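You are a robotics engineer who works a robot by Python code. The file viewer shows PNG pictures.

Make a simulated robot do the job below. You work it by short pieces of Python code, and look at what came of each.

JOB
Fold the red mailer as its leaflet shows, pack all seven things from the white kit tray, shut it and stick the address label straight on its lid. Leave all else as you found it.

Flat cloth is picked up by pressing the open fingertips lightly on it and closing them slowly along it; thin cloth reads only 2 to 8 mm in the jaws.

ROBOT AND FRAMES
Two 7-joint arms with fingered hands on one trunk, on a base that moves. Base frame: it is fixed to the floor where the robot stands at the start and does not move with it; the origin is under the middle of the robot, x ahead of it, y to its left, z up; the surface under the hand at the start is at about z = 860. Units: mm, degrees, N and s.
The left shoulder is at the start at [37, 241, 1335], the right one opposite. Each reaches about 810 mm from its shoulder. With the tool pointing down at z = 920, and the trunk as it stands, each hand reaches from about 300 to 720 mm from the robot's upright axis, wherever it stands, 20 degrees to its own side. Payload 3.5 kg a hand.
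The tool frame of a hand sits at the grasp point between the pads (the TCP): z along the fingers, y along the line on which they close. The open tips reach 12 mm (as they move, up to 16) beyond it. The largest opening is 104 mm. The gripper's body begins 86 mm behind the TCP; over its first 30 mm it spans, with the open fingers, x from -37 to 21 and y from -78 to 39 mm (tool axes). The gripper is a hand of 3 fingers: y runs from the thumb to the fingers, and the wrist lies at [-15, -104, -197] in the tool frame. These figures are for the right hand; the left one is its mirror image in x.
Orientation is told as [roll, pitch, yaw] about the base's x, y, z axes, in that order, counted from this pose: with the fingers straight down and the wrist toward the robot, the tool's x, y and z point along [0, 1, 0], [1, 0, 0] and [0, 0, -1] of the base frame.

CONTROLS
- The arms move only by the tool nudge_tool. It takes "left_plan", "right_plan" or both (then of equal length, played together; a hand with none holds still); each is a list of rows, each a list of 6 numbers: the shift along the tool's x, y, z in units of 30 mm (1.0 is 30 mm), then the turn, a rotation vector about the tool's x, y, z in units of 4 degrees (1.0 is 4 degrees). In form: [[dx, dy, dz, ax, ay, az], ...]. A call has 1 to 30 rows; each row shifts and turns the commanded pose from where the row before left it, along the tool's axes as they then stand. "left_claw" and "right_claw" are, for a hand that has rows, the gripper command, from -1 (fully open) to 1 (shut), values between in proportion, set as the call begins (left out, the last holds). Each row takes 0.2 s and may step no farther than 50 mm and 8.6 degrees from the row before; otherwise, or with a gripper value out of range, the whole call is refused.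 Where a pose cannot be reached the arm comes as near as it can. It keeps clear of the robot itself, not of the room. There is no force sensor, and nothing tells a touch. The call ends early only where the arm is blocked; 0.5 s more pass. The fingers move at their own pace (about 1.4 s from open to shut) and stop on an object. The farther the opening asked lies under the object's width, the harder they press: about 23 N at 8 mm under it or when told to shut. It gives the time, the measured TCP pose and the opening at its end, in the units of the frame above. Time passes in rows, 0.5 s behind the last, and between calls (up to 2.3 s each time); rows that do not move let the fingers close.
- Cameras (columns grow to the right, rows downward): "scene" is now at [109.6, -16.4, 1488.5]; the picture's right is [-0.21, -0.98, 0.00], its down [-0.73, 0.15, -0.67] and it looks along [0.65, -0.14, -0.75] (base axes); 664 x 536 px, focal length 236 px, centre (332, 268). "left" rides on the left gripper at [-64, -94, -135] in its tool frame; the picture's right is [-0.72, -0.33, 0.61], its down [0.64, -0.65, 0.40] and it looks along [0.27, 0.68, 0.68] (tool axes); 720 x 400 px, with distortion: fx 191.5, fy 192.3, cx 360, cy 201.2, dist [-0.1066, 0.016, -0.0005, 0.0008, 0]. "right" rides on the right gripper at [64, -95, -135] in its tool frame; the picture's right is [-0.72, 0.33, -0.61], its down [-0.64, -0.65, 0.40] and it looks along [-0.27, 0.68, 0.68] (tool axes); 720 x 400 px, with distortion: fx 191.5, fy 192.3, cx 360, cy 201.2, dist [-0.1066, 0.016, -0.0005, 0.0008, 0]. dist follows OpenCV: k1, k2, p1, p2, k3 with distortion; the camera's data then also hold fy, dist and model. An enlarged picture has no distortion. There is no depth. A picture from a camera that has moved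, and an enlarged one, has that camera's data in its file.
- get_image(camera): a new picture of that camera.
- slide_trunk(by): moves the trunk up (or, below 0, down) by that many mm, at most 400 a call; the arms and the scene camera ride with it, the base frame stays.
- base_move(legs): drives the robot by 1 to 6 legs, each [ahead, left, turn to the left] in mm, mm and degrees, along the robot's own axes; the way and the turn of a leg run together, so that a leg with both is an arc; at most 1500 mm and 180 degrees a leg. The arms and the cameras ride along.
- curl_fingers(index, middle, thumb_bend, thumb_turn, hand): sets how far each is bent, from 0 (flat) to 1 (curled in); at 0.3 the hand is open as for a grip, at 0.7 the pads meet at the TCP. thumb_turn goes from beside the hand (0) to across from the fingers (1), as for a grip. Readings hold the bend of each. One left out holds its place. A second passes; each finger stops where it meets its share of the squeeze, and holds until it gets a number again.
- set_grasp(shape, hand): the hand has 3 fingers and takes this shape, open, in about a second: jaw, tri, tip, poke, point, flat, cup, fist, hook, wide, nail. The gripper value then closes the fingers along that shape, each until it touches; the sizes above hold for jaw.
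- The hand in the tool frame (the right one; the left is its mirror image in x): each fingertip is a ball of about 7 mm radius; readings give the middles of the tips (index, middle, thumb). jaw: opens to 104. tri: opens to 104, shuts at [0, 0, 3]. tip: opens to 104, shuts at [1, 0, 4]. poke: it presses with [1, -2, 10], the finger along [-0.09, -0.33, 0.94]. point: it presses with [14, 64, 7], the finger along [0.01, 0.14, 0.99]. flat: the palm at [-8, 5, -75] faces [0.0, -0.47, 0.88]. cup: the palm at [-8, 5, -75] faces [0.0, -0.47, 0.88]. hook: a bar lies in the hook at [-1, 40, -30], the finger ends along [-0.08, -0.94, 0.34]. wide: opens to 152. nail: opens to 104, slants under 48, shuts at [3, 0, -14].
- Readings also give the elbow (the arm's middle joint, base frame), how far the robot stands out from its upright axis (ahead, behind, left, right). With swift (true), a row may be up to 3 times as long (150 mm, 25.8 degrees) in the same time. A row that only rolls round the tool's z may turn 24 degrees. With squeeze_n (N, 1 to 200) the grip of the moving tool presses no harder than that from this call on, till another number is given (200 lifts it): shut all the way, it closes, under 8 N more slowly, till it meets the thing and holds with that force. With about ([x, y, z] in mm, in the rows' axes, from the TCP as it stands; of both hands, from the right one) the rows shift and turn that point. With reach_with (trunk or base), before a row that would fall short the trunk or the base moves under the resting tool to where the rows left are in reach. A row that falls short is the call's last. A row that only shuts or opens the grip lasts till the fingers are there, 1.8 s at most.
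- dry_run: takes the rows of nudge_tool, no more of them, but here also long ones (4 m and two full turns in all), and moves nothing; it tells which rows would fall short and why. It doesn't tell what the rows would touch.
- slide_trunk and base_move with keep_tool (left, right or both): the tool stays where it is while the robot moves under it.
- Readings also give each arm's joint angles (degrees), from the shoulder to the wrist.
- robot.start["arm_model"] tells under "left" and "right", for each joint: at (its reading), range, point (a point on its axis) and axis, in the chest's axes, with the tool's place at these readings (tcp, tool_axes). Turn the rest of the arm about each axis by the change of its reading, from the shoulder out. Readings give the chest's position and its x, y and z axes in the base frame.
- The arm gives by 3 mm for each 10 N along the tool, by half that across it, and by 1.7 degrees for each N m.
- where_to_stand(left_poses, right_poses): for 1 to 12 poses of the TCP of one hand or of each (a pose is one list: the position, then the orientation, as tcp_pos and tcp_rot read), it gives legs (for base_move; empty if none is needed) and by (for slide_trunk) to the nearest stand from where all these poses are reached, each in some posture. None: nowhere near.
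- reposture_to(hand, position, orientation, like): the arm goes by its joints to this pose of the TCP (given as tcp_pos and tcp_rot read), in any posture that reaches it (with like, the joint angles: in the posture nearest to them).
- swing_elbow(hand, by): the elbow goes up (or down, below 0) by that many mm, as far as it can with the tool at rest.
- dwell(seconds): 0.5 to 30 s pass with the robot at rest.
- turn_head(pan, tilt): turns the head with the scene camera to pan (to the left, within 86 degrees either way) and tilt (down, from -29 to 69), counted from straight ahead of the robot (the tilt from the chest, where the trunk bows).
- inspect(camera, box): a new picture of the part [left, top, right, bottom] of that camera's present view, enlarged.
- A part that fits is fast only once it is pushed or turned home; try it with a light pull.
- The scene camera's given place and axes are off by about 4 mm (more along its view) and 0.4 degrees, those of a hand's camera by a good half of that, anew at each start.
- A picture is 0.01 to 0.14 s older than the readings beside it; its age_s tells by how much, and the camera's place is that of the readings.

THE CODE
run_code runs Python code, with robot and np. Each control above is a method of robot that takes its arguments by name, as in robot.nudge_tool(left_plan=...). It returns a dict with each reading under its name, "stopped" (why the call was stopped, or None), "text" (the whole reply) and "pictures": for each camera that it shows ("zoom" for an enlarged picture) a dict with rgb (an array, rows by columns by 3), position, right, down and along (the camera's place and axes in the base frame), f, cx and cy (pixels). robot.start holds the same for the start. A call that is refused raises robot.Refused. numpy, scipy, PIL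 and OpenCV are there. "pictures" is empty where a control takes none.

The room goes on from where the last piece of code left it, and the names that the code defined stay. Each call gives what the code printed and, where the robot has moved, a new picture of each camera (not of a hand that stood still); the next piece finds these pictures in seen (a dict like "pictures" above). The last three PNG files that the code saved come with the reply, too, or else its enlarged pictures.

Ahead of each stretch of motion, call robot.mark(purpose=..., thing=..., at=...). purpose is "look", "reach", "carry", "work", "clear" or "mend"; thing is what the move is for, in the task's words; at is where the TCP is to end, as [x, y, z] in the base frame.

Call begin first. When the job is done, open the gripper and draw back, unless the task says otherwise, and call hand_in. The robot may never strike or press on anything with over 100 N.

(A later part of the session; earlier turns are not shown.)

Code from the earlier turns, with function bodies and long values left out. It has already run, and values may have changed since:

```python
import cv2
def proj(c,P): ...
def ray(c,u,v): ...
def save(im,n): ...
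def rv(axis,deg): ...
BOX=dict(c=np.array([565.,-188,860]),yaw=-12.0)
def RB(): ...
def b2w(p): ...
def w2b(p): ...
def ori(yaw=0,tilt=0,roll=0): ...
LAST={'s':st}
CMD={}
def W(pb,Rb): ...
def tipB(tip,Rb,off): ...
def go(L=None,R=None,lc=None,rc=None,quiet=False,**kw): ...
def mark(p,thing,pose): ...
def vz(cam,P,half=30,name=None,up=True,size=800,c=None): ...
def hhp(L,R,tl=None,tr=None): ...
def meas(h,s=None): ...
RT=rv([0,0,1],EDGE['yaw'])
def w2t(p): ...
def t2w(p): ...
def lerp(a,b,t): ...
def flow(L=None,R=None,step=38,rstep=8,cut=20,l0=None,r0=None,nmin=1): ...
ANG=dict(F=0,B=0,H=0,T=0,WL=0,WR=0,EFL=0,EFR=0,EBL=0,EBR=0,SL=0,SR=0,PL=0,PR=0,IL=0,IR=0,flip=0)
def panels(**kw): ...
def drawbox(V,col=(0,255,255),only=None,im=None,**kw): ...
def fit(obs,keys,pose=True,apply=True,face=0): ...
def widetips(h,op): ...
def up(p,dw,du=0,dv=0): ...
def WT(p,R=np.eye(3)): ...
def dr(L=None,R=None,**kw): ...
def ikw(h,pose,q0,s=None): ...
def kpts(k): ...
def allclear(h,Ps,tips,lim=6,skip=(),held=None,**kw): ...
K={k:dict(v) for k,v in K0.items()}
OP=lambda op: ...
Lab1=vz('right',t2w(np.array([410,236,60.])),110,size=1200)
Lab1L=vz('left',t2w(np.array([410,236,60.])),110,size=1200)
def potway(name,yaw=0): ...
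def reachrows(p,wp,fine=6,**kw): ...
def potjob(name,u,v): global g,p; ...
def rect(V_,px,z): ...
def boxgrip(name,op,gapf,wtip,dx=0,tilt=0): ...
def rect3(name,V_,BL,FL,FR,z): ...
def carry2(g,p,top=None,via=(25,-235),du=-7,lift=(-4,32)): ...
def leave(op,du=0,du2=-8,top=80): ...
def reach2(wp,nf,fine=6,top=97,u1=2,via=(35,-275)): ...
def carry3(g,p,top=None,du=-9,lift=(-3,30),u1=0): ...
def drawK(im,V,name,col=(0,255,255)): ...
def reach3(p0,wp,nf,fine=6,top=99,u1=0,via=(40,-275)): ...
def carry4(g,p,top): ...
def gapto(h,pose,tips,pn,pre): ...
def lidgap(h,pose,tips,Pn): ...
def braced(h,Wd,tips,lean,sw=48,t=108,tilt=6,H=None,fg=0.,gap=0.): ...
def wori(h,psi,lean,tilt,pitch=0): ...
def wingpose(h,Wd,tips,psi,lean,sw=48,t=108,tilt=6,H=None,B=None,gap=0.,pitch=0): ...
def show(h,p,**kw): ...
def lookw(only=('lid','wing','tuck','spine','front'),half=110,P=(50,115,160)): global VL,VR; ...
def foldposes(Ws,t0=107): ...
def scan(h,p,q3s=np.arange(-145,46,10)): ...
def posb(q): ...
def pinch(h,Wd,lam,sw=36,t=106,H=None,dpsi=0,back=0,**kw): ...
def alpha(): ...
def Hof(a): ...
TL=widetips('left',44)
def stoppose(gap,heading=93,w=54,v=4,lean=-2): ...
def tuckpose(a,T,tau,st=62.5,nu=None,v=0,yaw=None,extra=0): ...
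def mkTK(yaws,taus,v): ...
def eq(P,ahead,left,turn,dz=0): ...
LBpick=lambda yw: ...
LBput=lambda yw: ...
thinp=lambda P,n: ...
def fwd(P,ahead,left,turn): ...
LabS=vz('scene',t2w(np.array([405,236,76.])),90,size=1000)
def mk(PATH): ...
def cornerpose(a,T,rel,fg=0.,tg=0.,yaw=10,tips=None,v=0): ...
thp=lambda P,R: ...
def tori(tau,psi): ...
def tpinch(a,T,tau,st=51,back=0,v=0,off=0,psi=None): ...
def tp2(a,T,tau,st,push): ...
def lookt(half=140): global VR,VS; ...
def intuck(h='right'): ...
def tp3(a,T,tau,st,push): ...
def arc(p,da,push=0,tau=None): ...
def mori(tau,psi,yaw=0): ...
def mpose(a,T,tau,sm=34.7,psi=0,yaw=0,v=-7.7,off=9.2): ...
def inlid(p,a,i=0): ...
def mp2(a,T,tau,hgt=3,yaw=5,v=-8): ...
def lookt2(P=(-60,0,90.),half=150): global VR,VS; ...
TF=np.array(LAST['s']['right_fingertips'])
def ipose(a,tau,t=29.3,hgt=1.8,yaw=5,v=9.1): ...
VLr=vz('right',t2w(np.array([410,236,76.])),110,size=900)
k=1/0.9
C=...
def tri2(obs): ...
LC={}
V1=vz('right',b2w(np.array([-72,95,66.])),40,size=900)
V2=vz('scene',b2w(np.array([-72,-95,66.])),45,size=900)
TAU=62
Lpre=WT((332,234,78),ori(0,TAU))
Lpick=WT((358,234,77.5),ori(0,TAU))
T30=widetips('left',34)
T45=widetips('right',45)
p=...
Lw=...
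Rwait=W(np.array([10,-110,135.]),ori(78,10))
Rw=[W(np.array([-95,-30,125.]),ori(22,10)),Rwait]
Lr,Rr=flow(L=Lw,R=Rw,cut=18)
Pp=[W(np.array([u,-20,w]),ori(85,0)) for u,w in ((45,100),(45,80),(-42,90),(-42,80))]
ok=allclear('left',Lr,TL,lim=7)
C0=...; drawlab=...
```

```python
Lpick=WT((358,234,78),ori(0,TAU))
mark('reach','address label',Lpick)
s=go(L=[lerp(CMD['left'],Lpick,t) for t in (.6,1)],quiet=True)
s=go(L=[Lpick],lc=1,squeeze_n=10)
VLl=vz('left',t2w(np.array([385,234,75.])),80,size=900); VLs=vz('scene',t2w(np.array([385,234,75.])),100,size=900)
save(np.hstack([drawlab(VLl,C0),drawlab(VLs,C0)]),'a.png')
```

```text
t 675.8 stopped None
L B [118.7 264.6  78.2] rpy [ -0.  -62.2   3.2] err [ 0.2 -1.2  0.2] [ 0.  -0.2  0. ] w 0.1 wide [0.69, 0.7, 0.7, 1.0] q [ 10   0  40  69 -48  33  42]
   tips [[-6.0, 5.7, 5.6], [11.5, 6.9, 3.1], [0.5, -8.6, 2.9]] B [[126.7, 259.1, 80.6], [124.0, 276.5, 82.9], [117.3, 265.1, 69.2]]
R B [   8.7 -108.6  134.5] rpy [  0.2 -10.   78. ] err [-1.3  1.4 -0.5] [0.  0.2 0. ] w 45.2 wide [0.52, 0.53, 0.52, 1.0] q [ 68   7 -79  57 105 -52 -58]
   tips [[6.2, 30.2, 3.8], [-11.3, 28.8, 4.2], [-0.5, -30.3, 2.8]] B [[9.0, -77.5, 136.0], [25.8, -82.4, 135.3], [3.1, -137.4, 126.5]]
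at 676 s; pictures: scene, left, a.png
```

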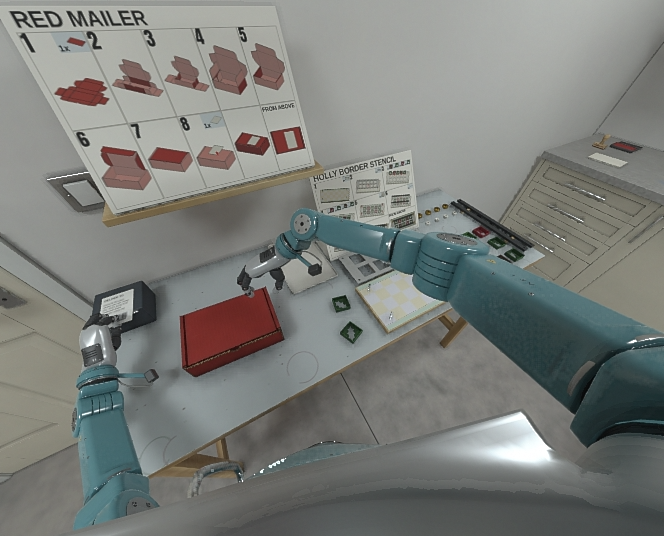

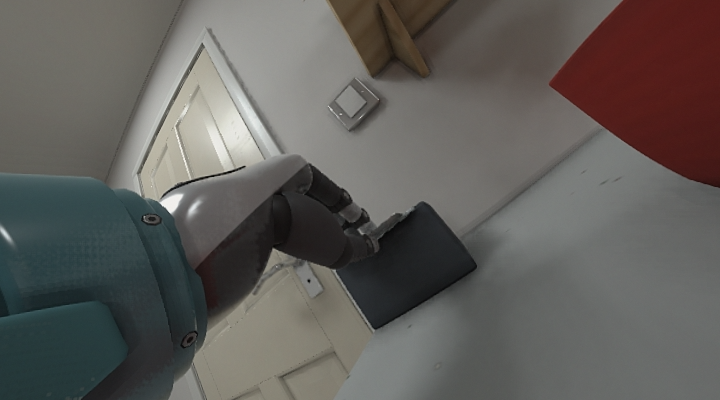

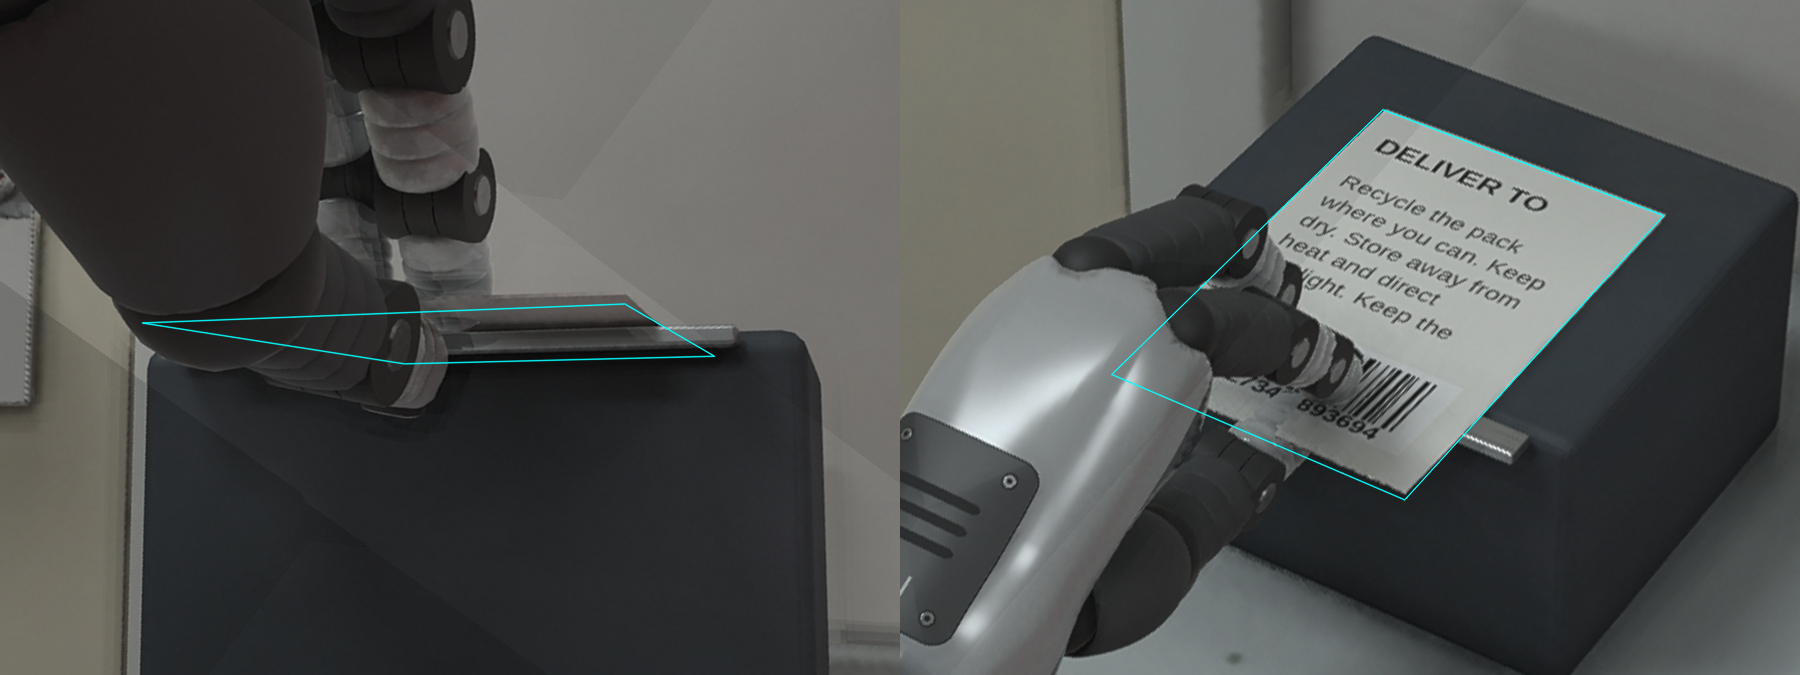

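```python
P=[WT(p,ori(0,TAU)) for p in ((356,234,84),(353,234,94),(348,234,108),(341,233,124),(332,230,140))]
Lhov=W(np.array([-40,-20,140.]),ori(0,TAU)); mark('carry','address label',Lhov)
s=go(L=P)
pc=CMD['left'][0]+CMD['left'][1]@np.array([0,10,45.])
VLl=vz('left',pc,90,size=900); VLs=vz('scene',pc,110,size=900); VLr=vz('right',pc,110,size=900)
save(np.hstack([drawlab(VLl,C0),drawlab(VLs,C0)]),'a.png'); save(VLr['rgb'],'b.png')
```

```text
t 677.4 stopped None
L B [ 94.  258.8 138.9] rpy [  0.1 -62.    3.2] err [ 1.1 -1.6 -1.1] [0.  0.  0.1] w 0.1 wide [0.7, 0.7, 0.7, 1.0] q [ -2   2  30  92 -50  17  55]
   tips [[-6.1, 5.6, 3.8], [11.1, 6.1, 3.0], [0.1, -4.7, 1.7]] B [[100.3, 253.0, 142.1], [98.8, 270.2, 142.9], [93.3, 258.8, 134.0]]
R B [   9.8 -109.4  133.6] rpy [  0.3 -10.   78. ] err [-0.2  0.6 -1.4] [0.1 0.3 0.1] w 45.2 wide [0.52, 0.53, 0.52, 1.0] q [ 68   7 -79  57 105 -52 -58]
   tips [[6.2, 30.2, 3.8], [-11.3, 28.8, 4.2], [-0.5, -30.3, 2.8]] B [[10.0, -78.4, 135.1], [26.9, -83.3, 134.4], [4.1, -138.2, 125.6]]
at 677 s; pictures: scene, left, a.png, b.png
```

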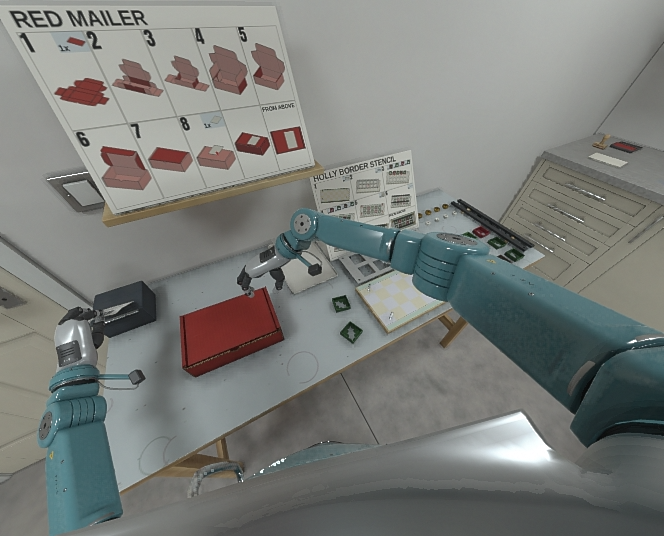

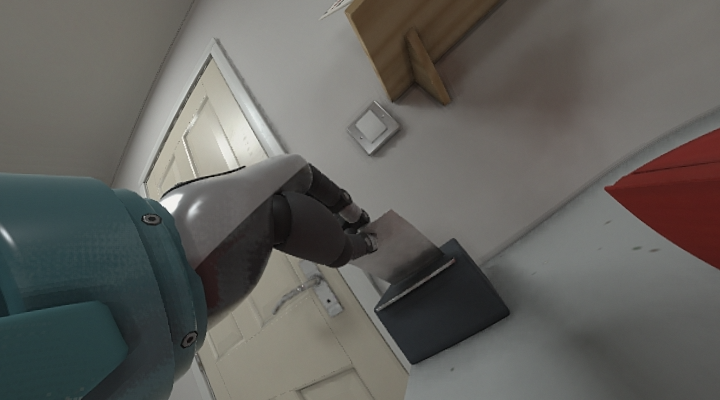

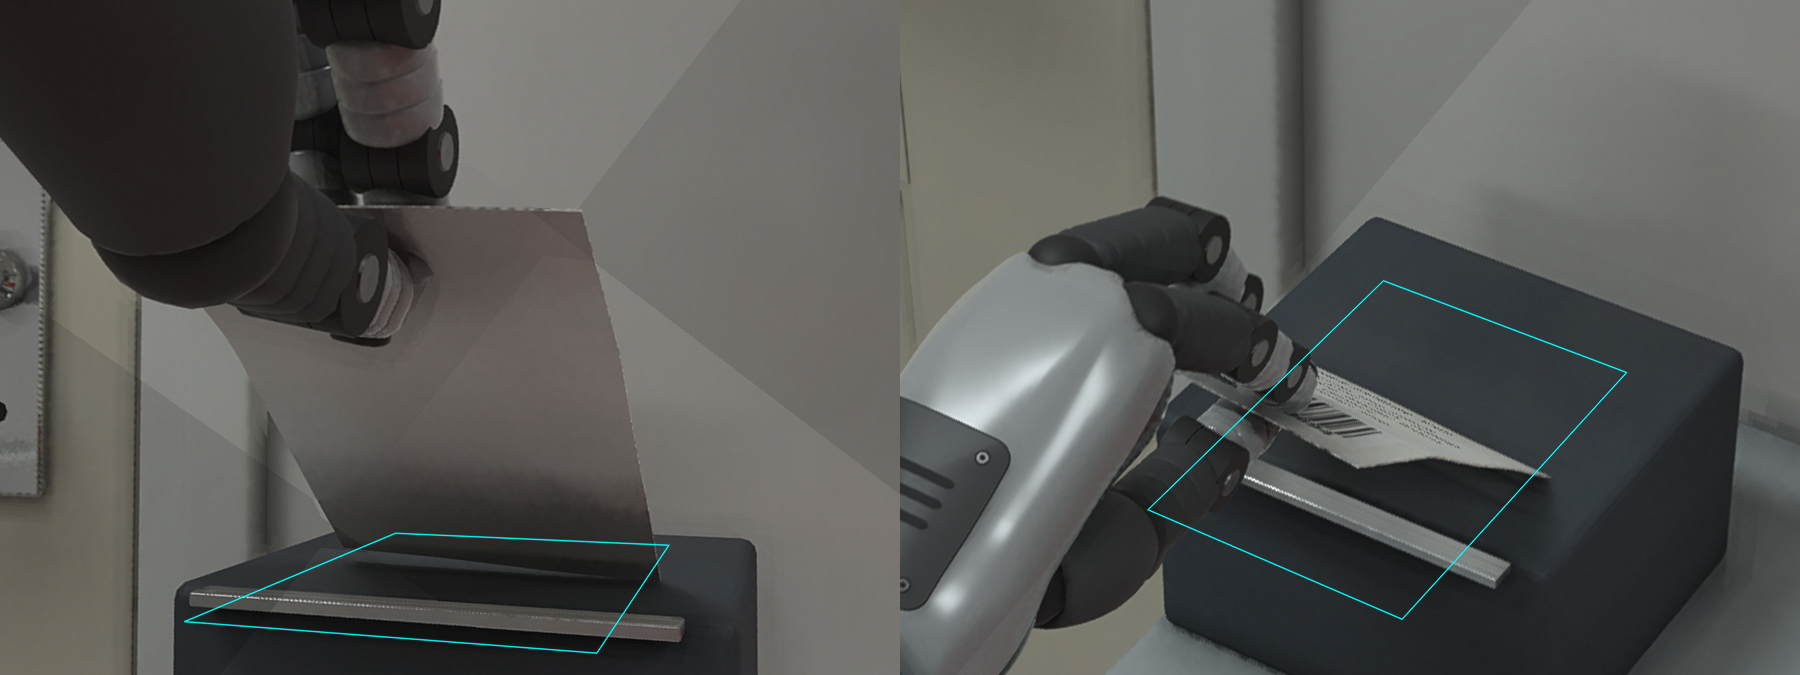

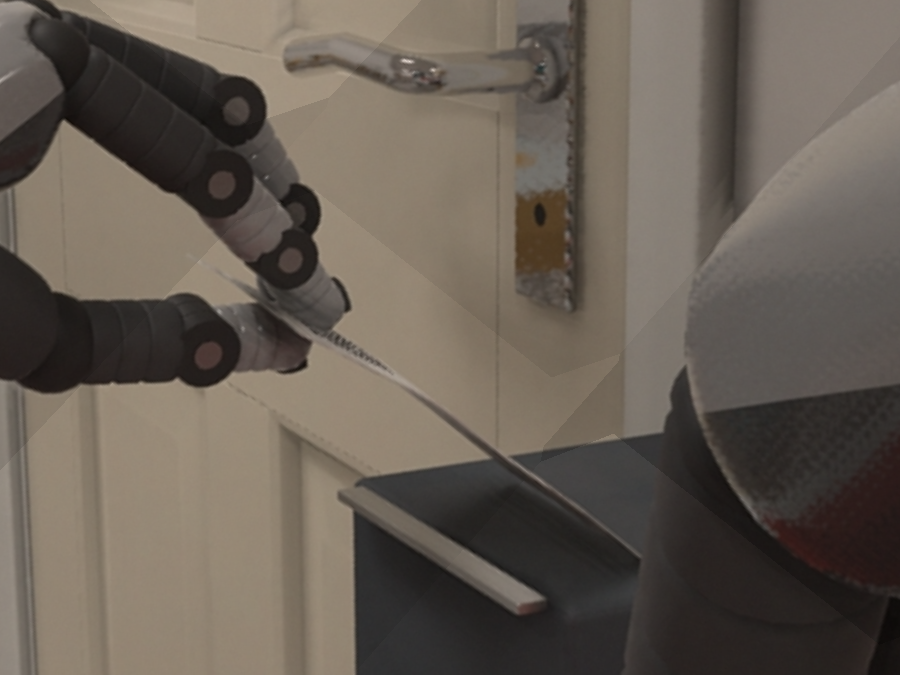

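```python
VLl=vz('left',pc,70,size=1200); VLs=vz('scene',pc,70,size=900)
save(VLl['rgb'],'a.png'); save(VLs['rgb'],'b.png')
VS=vz('scene',b2w(np.array([0,0,60.])),160,size=1400); save(drawbox(VS,only=('lid','outer','front')),'c.png')
```

```text
at 677 s; pictures: a.png, b.png, c.png
```

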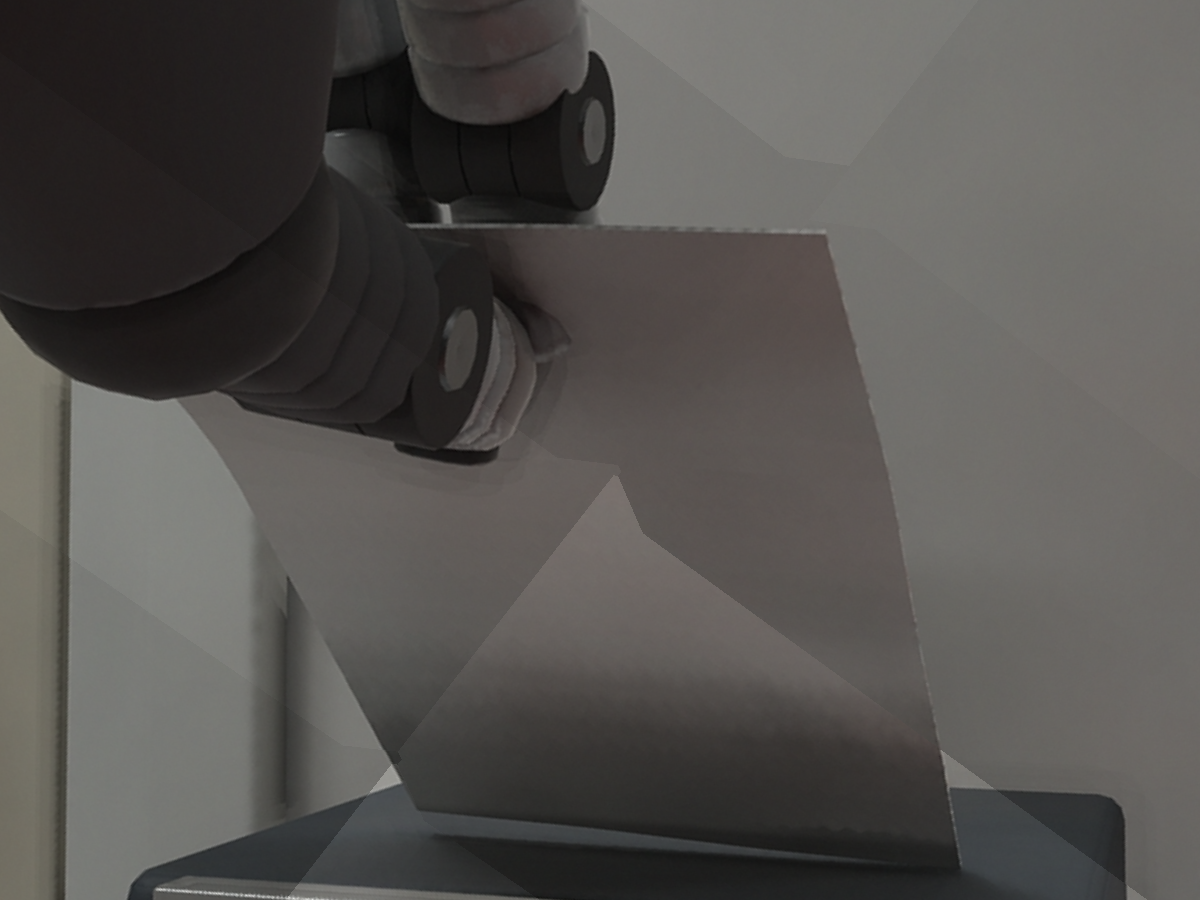

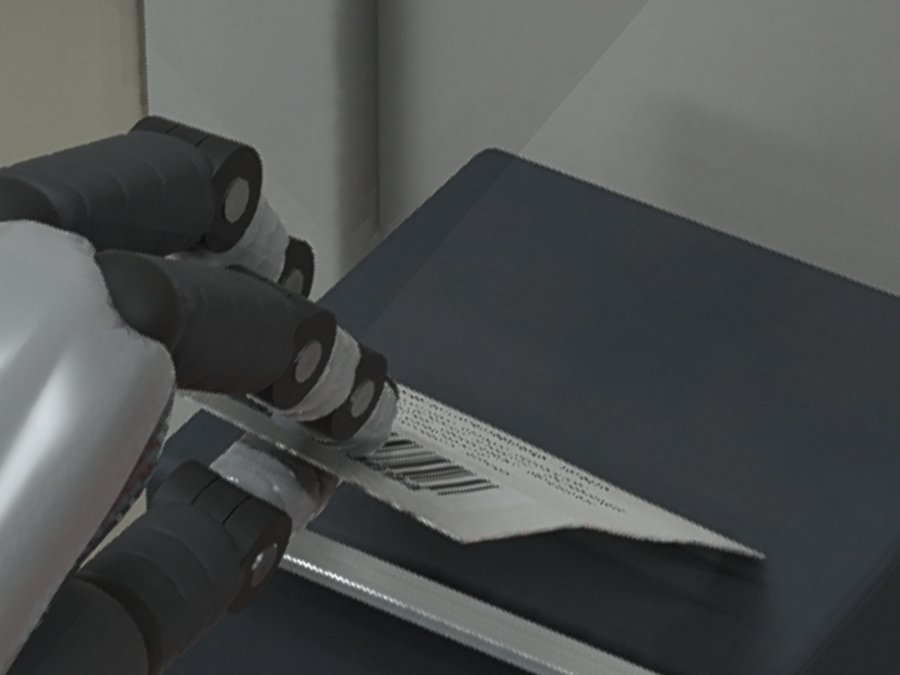

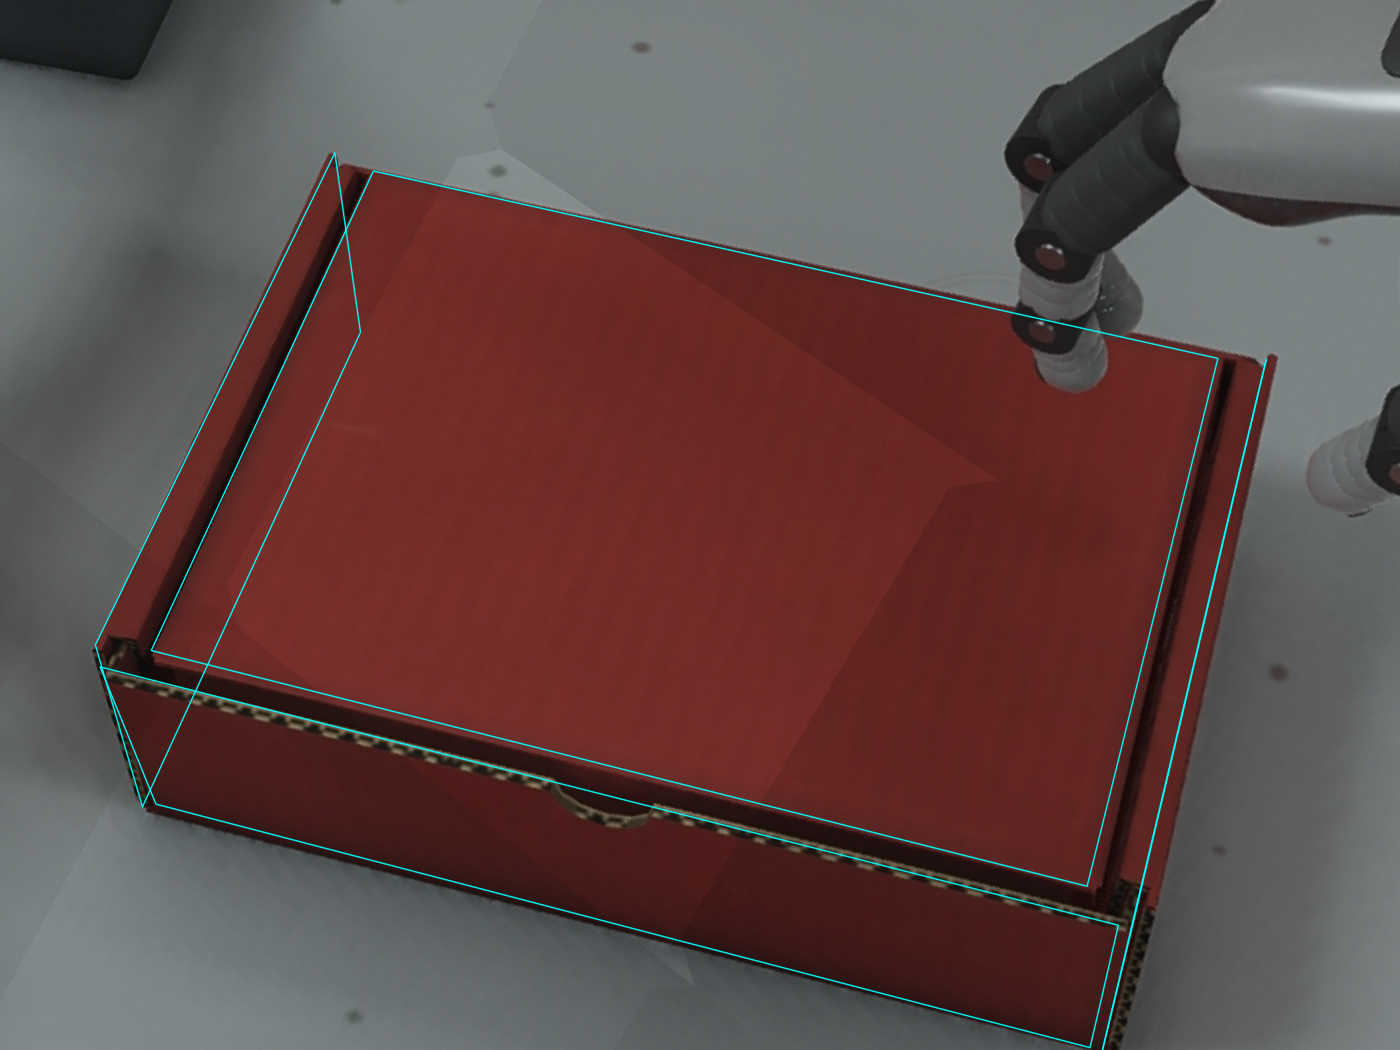

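```python
obs=[(VS,'outerL',(69.5,75.3),(333,154)),(VS,'outerR',(69.5,75.3),(1273,356)),(VS,'outerL',(69.5,-75.3),(97,649)),(VS,'outerR',(69.5,-75.3),(1152,907)),(VS,'lid',(144,104.6),(153,657)),(VS,'lid',(144,-104.6),(1095,890)),(VS,'front',(68.7,112.7),(103,672)),(VS,'front',(68.7,-112.7),(1126,926))]
fit(obs,['H','F']); print(alpha())
Pm=meas('left'); tl=lambda P:(P-Pm[0])@Pm[1]
FR,r1=tri2([(VLl,828,233),(VLs,462,543)]); BR,r2=tri2([(VLl,960,868),(VLs,764,556)])
o,d=ray(VLl,418,809); ts=np.arange(150,350,.1); D=np.linalg.norm(o+ts[:,None]*d-BR,axis=1); idx=np.where(np.diff(np.sign(D-76)))[0]
print(w2t(FR),w2t(BR),r1,r2,tl(FR),tl(BR),np.linalg.norm(FR-BR),[(tl(o+ts[i]*d).round(1),w2t(o+ts[i]*d).round(1)) for i in idx],D.min())
print(tl(tri2([(VLl,870,400),(VLs,585,528)])[0]))
Lhov=W(np.array([-42,-20,146.]),ori(0,TAU))
Lw=[WT((322,215,158),ori(0,TAU)),W(np.array([10,100,160.]),ori(1,TAU)),W(np.array([-38,-10,152.]),ori(0,TAU)),Lhov]
Lr=flow(L=Lw,cut=15,step=34)[0]; print(len(Lr),dr(L=Lr),allclear('left',Lr,widetips('left',0),lim=20),hhp(Lr,None,widetips('left',0),T45))
q=LAST['s']['left_joint angles']
for p in Lr+[W(np.array([-45,-20,100.]),ori(0,TAU))]:
    r_=ikw('left',p,q); q=r_[0]; print(np.round(q),np.round(r_[1],2),w2t(p[0]).round(0))
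```

```text
shift [-0.2 -1.1  0.4] {'H': 90.8, 'F': 84.7} res [0.7 1.  0.6 1.5 0.8 0.5 0.4 0.1]
-1.6474165236986096
[320.  192.7 142.9] [412.6 192.5  74.8] [0.4, 0.4] [0.3, 0.3] [-35.6  -2.6 -13.4] [-36.  -19.3 100.2] 114.8820385468504 [(array([ 17.5, -32.4,  47.9]), array([360. , 245.9,  87.8])), (array([ 39.8, -15. ,  99.6]), array([413.9, 268.4,  78.9]))] 70.03894845248665
[-37.6  -1.7  16.3]
10 every row is in reach {} (47.6, 'indextip', 'index', 9)
[ -5.   1.  26. 100. -51.  11.  57.] 0.0 [318. 208. 158.]
[ -8.  -3.  24. 104. -53.  11.  55.] 0.0 [302. 181. 158.]
[-10.  -8.  23. 107. -54.  11.  53.] 0.0 [286. 153. 159.]
[-12. -13.  21. 109. -56.  12.  50.] 0.0 [270. 125. 159.]
[-13. -19.  20. 111. -57.  14.  46.] 0.0 [254.  97. 160.]
[-16. -23.  17. 113. -53.  15.  38.] 0.0 [238.  70. 160.]
[-19. -23.  10. 112. -32.  14.  15.] 0.01 [224.  41. 158.]
[-22. -23.   4. 112. -12.  15.  -7.] 0.01 [209.  12. 155.]
[-24. -23.  -2. 110.   3.  18. -24.] 0.01 [195. -16. 153.]
[-24. -23.  -7. 107.  11.  22. -35.] 0.0 [182. -44. 146.]
[-22. -20.  -5.  96.  12.  30. -32.] 0.0 [179. -44. 100.]
at 677 s; pictures: scene
```

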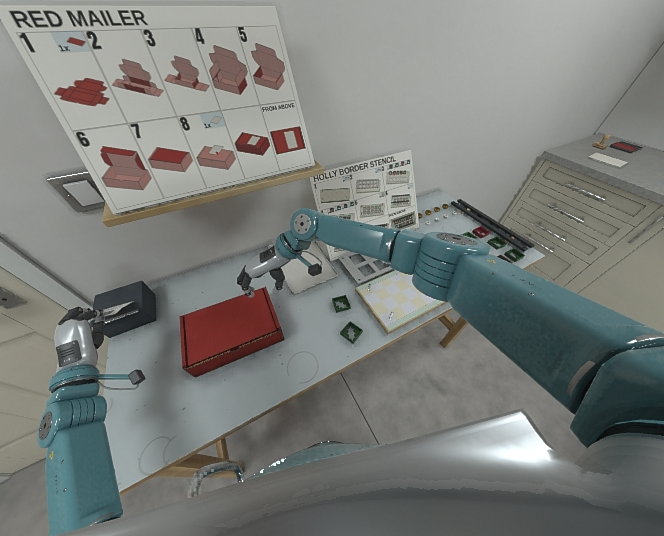

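```python
for yw in (55,65,75,85):
  for tau in (0,8):
    Pp=[W(np.array([u,-20,w]),ori(yw,tau)) for u,w in ((38,110),(40,78),(14,90),(14,78),(-14,90),(-14,78),(-40,90),(-40,78))]
    Rr=flow(R=Pp,cut=2)[1]
    print(yw,tau,dr(R=Rr)[:170],allclear('right',Rr,T45,lim=20,skip=('lid','back','tuck','front','wingR','stencils','daubers')))
```

```text
55 0 every row is in reach {}
55 8 every row is in reach {}
65 0 every row is in reach {}
65 8 every row is in reach {}
75 0 right hand would fall short: row 3 (row 3: joint 2 at its end (1 is at the shoulder); short by 17.0 mm and 2.0 degrees; another posture of the arm reaches the last pose;  {}
75 8 right hand would fall short: row 3 (row 3: joint 2 at its end (1 is at the shoulder); short by 8.0 mm and 0.0 degrees; another posture of the arm reaches the last pose; w {}
85 0 right hand would fall short: row 2, 3 (row 2: the arm is stretched; short by 6.0 mm and 1.0 degrees; another posture of the arm reaches the last pose; with reach_with the {}
85 8 right hand would fall short: row 2, 3 (row 2: the arm is stretched; short by 3.0 mm and 0.0 degrees; another posture of the arm reaches the last pose; with reach_with the {}
at 677 s; pictures: scene
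```

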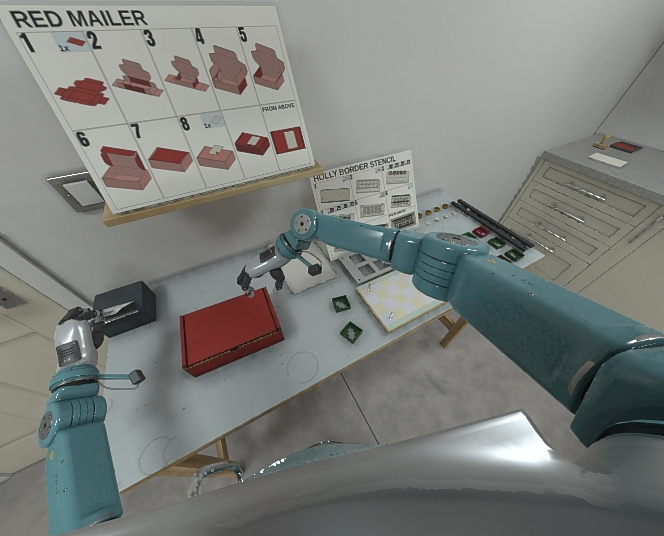

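```python
Lhov=W(np.array([-36,-22,168.]),ori(0,TAU))
Lw=[WT((322,226,178),ori(0,TAU)),W(np.array([15,110,184.]),ori(1,TAU)),W(np.array([-32,-8,176.]),ori(0,TAU)),Lhov]
Lr=flow(L=Lw,cut=18,step=30)[0]; t=dr(L=Lr); print(len(Lr),t,allclear('left',Lr,widetips('left',0),lim=20),hhp(Lr,None,widetips('left',0),T45))
if 'every row' in t:
    mark('carry','address label',Lhov); s=go(L=Lr)
    pc=b2w(np.array([0,-20,110.]))
    VLl=vz('left',pc,90,size=900); VLs=vz('scene',pc,110,size=900); VLr=vz('right',pc,110,size=1200)
    def target(): 
        (o,d,ax,n),_=panels()['lid']; return [b2w(o+(72+a)*d+(-20+b)*ax-1.5*n) for a,b in ((-56.8,38),(-56.8,-38),(56.8,-38),(56.8,38))]
    save(np.hstack([drawlab(VLl,target()),drawlab(VLs,target())]),'a.png'); save(drawlab(VLr,target(),im=drawbox(VLr,only=('lid',))),'b.png')
```

```text
12 every row is in reach {} (42.2, 'indextip', 'index', 11)
t 682.3 stopped None
L B [-36.7 -23.1 167.1] rpy [ -0.2 -62.3   0.2] err [-0.7 -1.1 -0.9] [-0.1 -0.3  0. ] w 0.1 wide [0.7, 0.7, 0.7, 1.0] q [ -9  12 -38 110  83  53 -88]
   tips [[-5.9, 4.0, 4.1], [11.1, 6.1, 3.0], [-0.3, -5.5, 2.2]] B [[-31.2, -29.0, 168.7], [-31.2, -12.0, 171.1], [-37.3, -23.5, 161.2]]
R B [   9.1 -108.4  133.7] rpy [  0.2 -10.   77.6] err [-0.3  0.6 -1.3] [0.  0.2 0. ] w 45.2 wide [0.52, 0.53, 0.52, 1.0] q [ 68   7 -79  57 105 -52 -58]
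   tips [[6.2, 30.2, 3.8], [-11.3, 28.8, 4.2], [-0.5, -30.3, 2.8]] B [[9.6, -77.4, 135.2], [26.4, -82.4, 134.5], [3.3, -137.2, 125.7]]
at 682 s; pictures: scene, left, a.png, b.png
```

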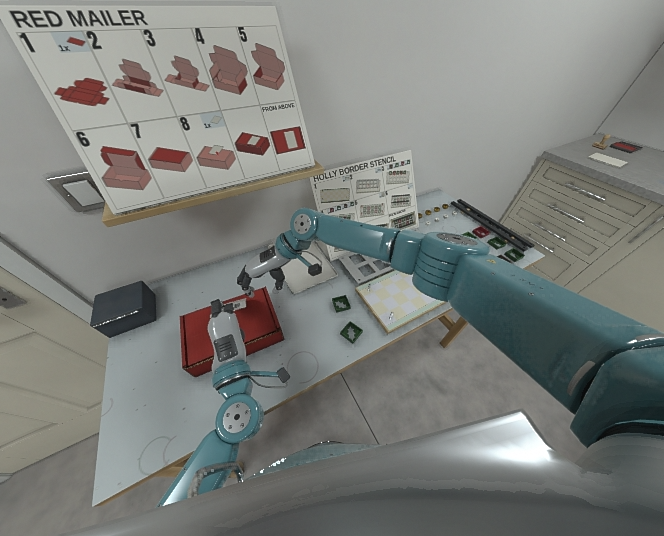

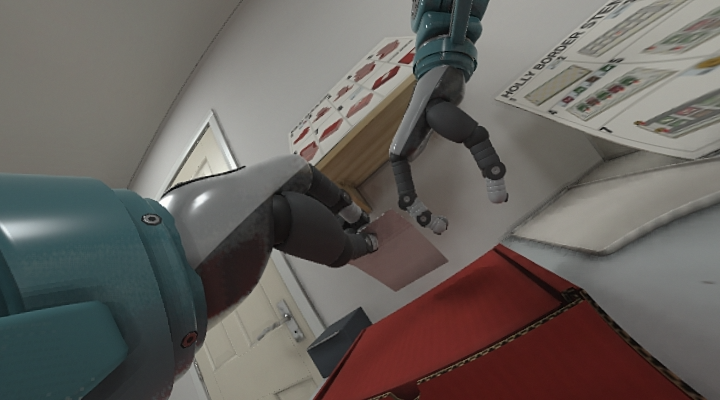

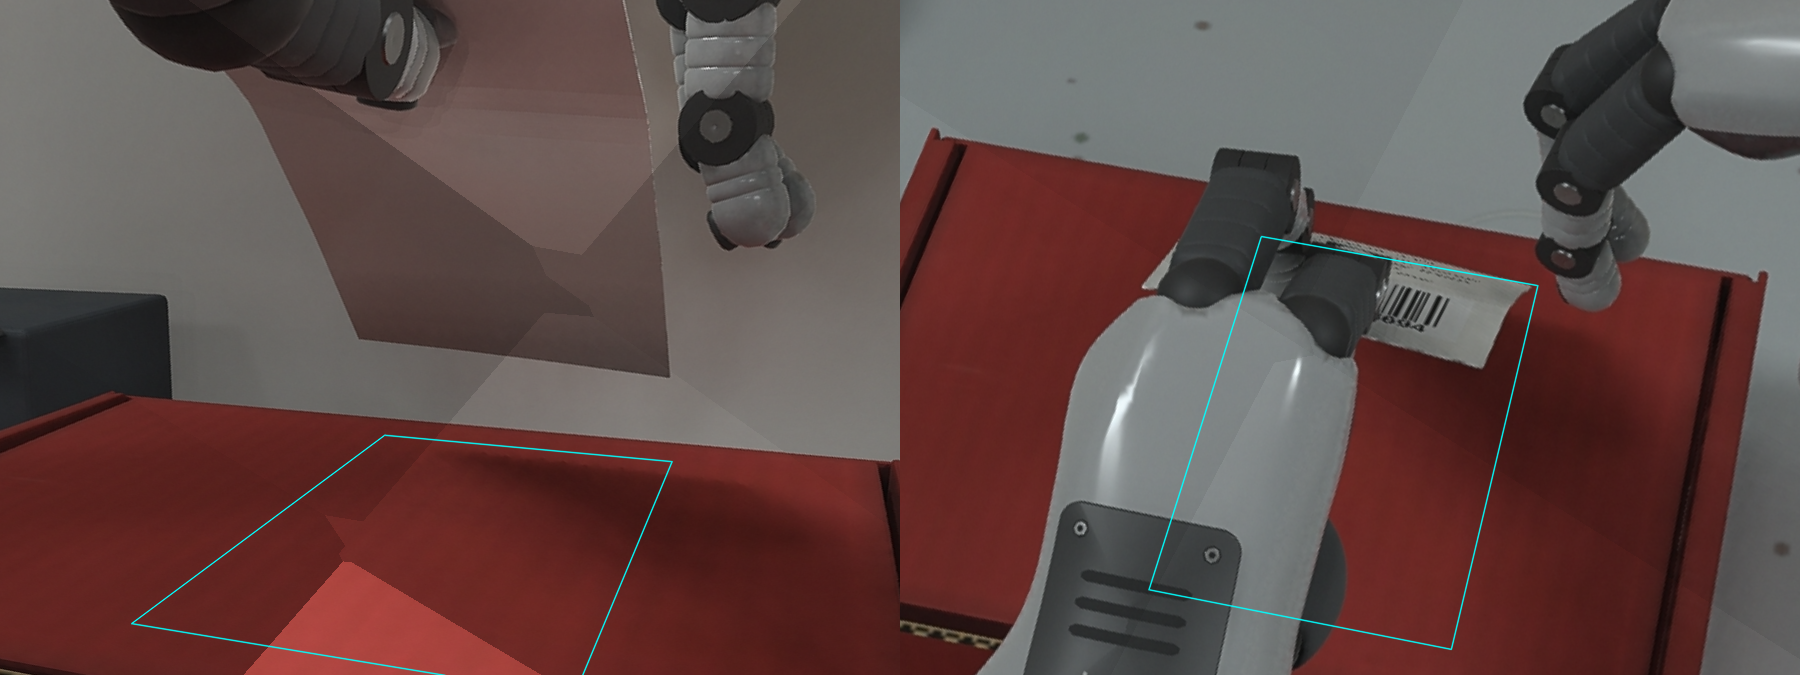

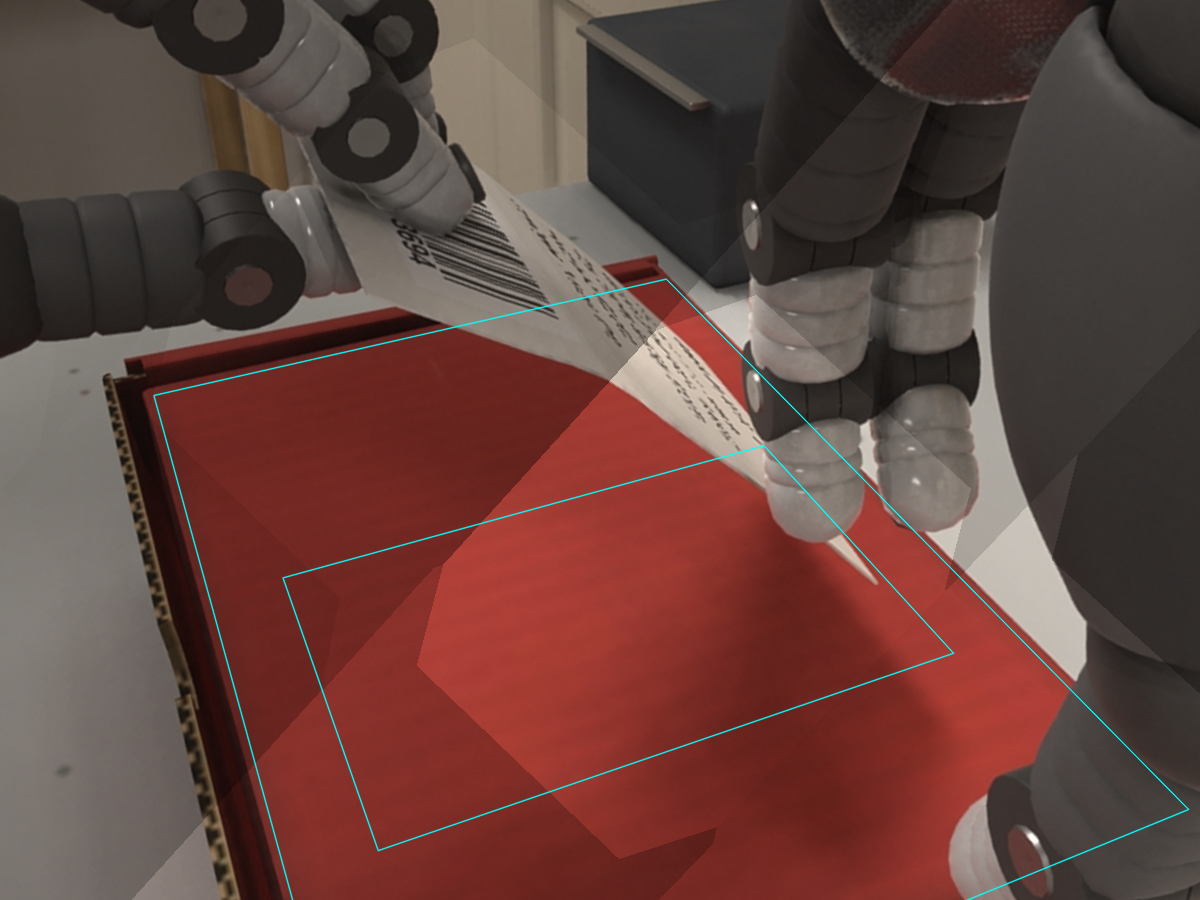

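```python
Pm=meas('left')
BR,r2=tri2([(VLl,670,377),(VLr,877,584),(VLs,630,290)]); FR,r1=tri2([(VLs,582,368),(VLr,365,293)])
print('BR',w2b(BR),r2,tl(BR),'FR',w2b(FR),r1,tl(FR))
def second(V,x,y,P0):
    o,d=ray(V,x,y); ts=np.arange(100,900,.1); D=np.linalg.norm(o+ts[:,None]*d-P0,axis=1); idx=np.where(np.diff(np.sign(D-76)))[0]
    return [(w2b(o+ts[i]*d).round(1),tl(o+ts[i]*d).round(1)) for i in idx]
print('BL',second(VLl,359,338,BR)); print('FL',second(VLs,243,287,FR))
z=robot.inspect(camera='scene',box=[262,118,312,160])['pictures']['zoom']; save(z['rgb'],'a.png'); print(z['rgb'].shape)
```

```text
BR [ 35.7 -59.2  97. ] [0.3, 0.4, 0.7] [-36.  -28.5  96.6] FR [-48.4 -60.1 172.1] [0.2, 0.2] [-36.9  -1.1 -12.7]
BL [(array([-18.6,  -8.4, 112.4]), array([ 14.9, -40. ,  41.4])), (array([ 38.3,  16.6, 101.2]), array([ 39.8, -23.4,  97. ]))]
FL [(array([-64.9,   8.6, 200.2]), array([ 31.7,  16.2, -40.4])), (array([-45. ,  15.8, 174. ]), array([ 39. ,   2.4, -10.6]))]
(536, 664, 3)
at 682 s; pictures: a.png
```

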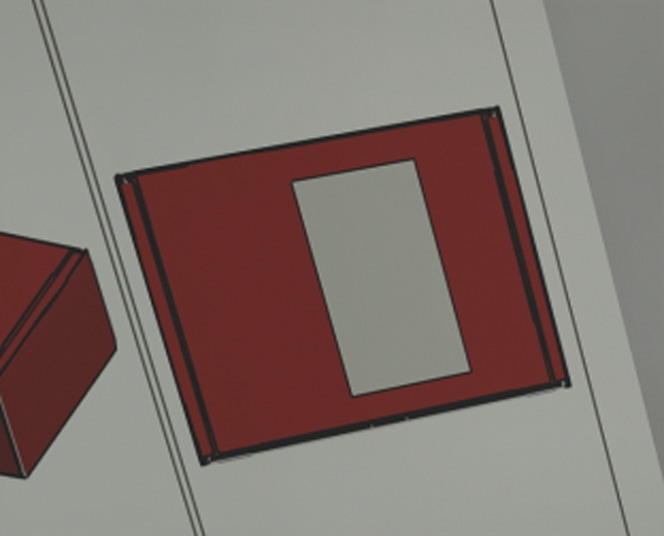

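```python
Hm=cv2.getPerspectiveTransform(np.float32([(116,177),(498,107),(570,385),(202,464)]),np.float32([(75.8,117.3),(75.8,-117.3),(-75.8,-117.3),(-75.8,117.3)]))
Q=cv2.perspectiveTransform(np.float32([[(293,182),(414,159),(471,371),(352,396)]]),Hm)[0]; print(Q,Q.mean(0))
LH=dict(BR=np.array([-36,-28.5,96.6]),BL=np.array([39.8,-23.4,97.]),FR=np.array([-36.9,-1.1,-12.7]),FL=np.array([39,2.4,-10.6]))
Rl=rv([0,0,1],0.35)@ori(0,TAU)@rv([0,0,1],-3.4)
far=(LH['BR']+LH['BL'])/2
E=(CMD['left'][0]-meas('left')[0])@RB()
pt=tipB([57.3,-20,78],Rl,far); print({k:w2b(pt[0]+pt[1]@v).round(1) for k,v in LH.items()},w2b(pt[0]))
pt=up(pt,E[2]*.7,E[0]*.7,E[1]*.7)
Lr=flow(L=[pt],step=15)[0]; print(dr(L=Lr),hhp(Lr,None,widetips('left',0),T45))
mark('carry','address label',pt); s=go(L=Lr)
def looklab(P=(15,-20,95.)):
    global VLl,VLs,VLr
    pc=b2w(np.array(P)); VLl=vz('left',pc,80,size=900); VLs=vz('scene',pc,100,size=900); VLr=vz('right',pc,100,size=1200)
    save(np.hstack([drawlab(VLl,target()),drawlab(VLs,target())]),'a.png'); save(drawlab(VLr,target(),im=drawbox(VLr,only=('lid',))),'b.png')
looklab()
```

```text
[[ 57.2  17.1]
 [ 57.4 -58.2]
 [-57.3 -58.2]
 [-57.3  17.8]] [  0.  -20.4]
{'BR': array([ 57.2, -58. ,  77.8]), 'BL': array([57.4, 18. , 78.2]), 'FR': array([-26.4, -57.8, 153.3]), 'FL': array([-25.5,  18.2, 151.5])} [-16.  -20.8 146.4]
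every row is in reach (32.2, 'indextip', 'index', 1)
t 683.8 stopped None
L B [-15.9 -19.7 148.3] rpy [ -6.3 -61.5   7.6] err [-0.5  0.3  1.3] [-0.   0.3  0.1] w 0.1 wide [0.7, 0.7, 0.7, 1.0] q [ -4  13 -40 104  85  57 -81]
   tips [[-5.9, 4.0, 4.1], [11.1, 6.1, 3.0], [-0.3, -5.5, 2.2]] B [[-10.2, -25.3, 150.2], [-10.8, -8.2, 151.7], [-16.6, -20.3, 142.4]]
R B [   9.1 -108.4  133.7] rpy [  0.2 -10.   77.6] err [-0.3  0.6 -1.3] [0.  0.2 0. ] w 45.2 wide [0.52, 0.53, 0.52, 1.0] q [ 68   8 -79  57 105 -52 -58]
   tips [[6.2, 30.2, 3.8], [-11.3, 28.8, 4.2], [-0.5, -30.3, 2.8]] B [[9.6, -77.4, 135.2], [26.4, -82.4, 134.5], [3.3, -137.2, 125.7]]
at 684 s; pictures: scene, left, a.png, b.png
```

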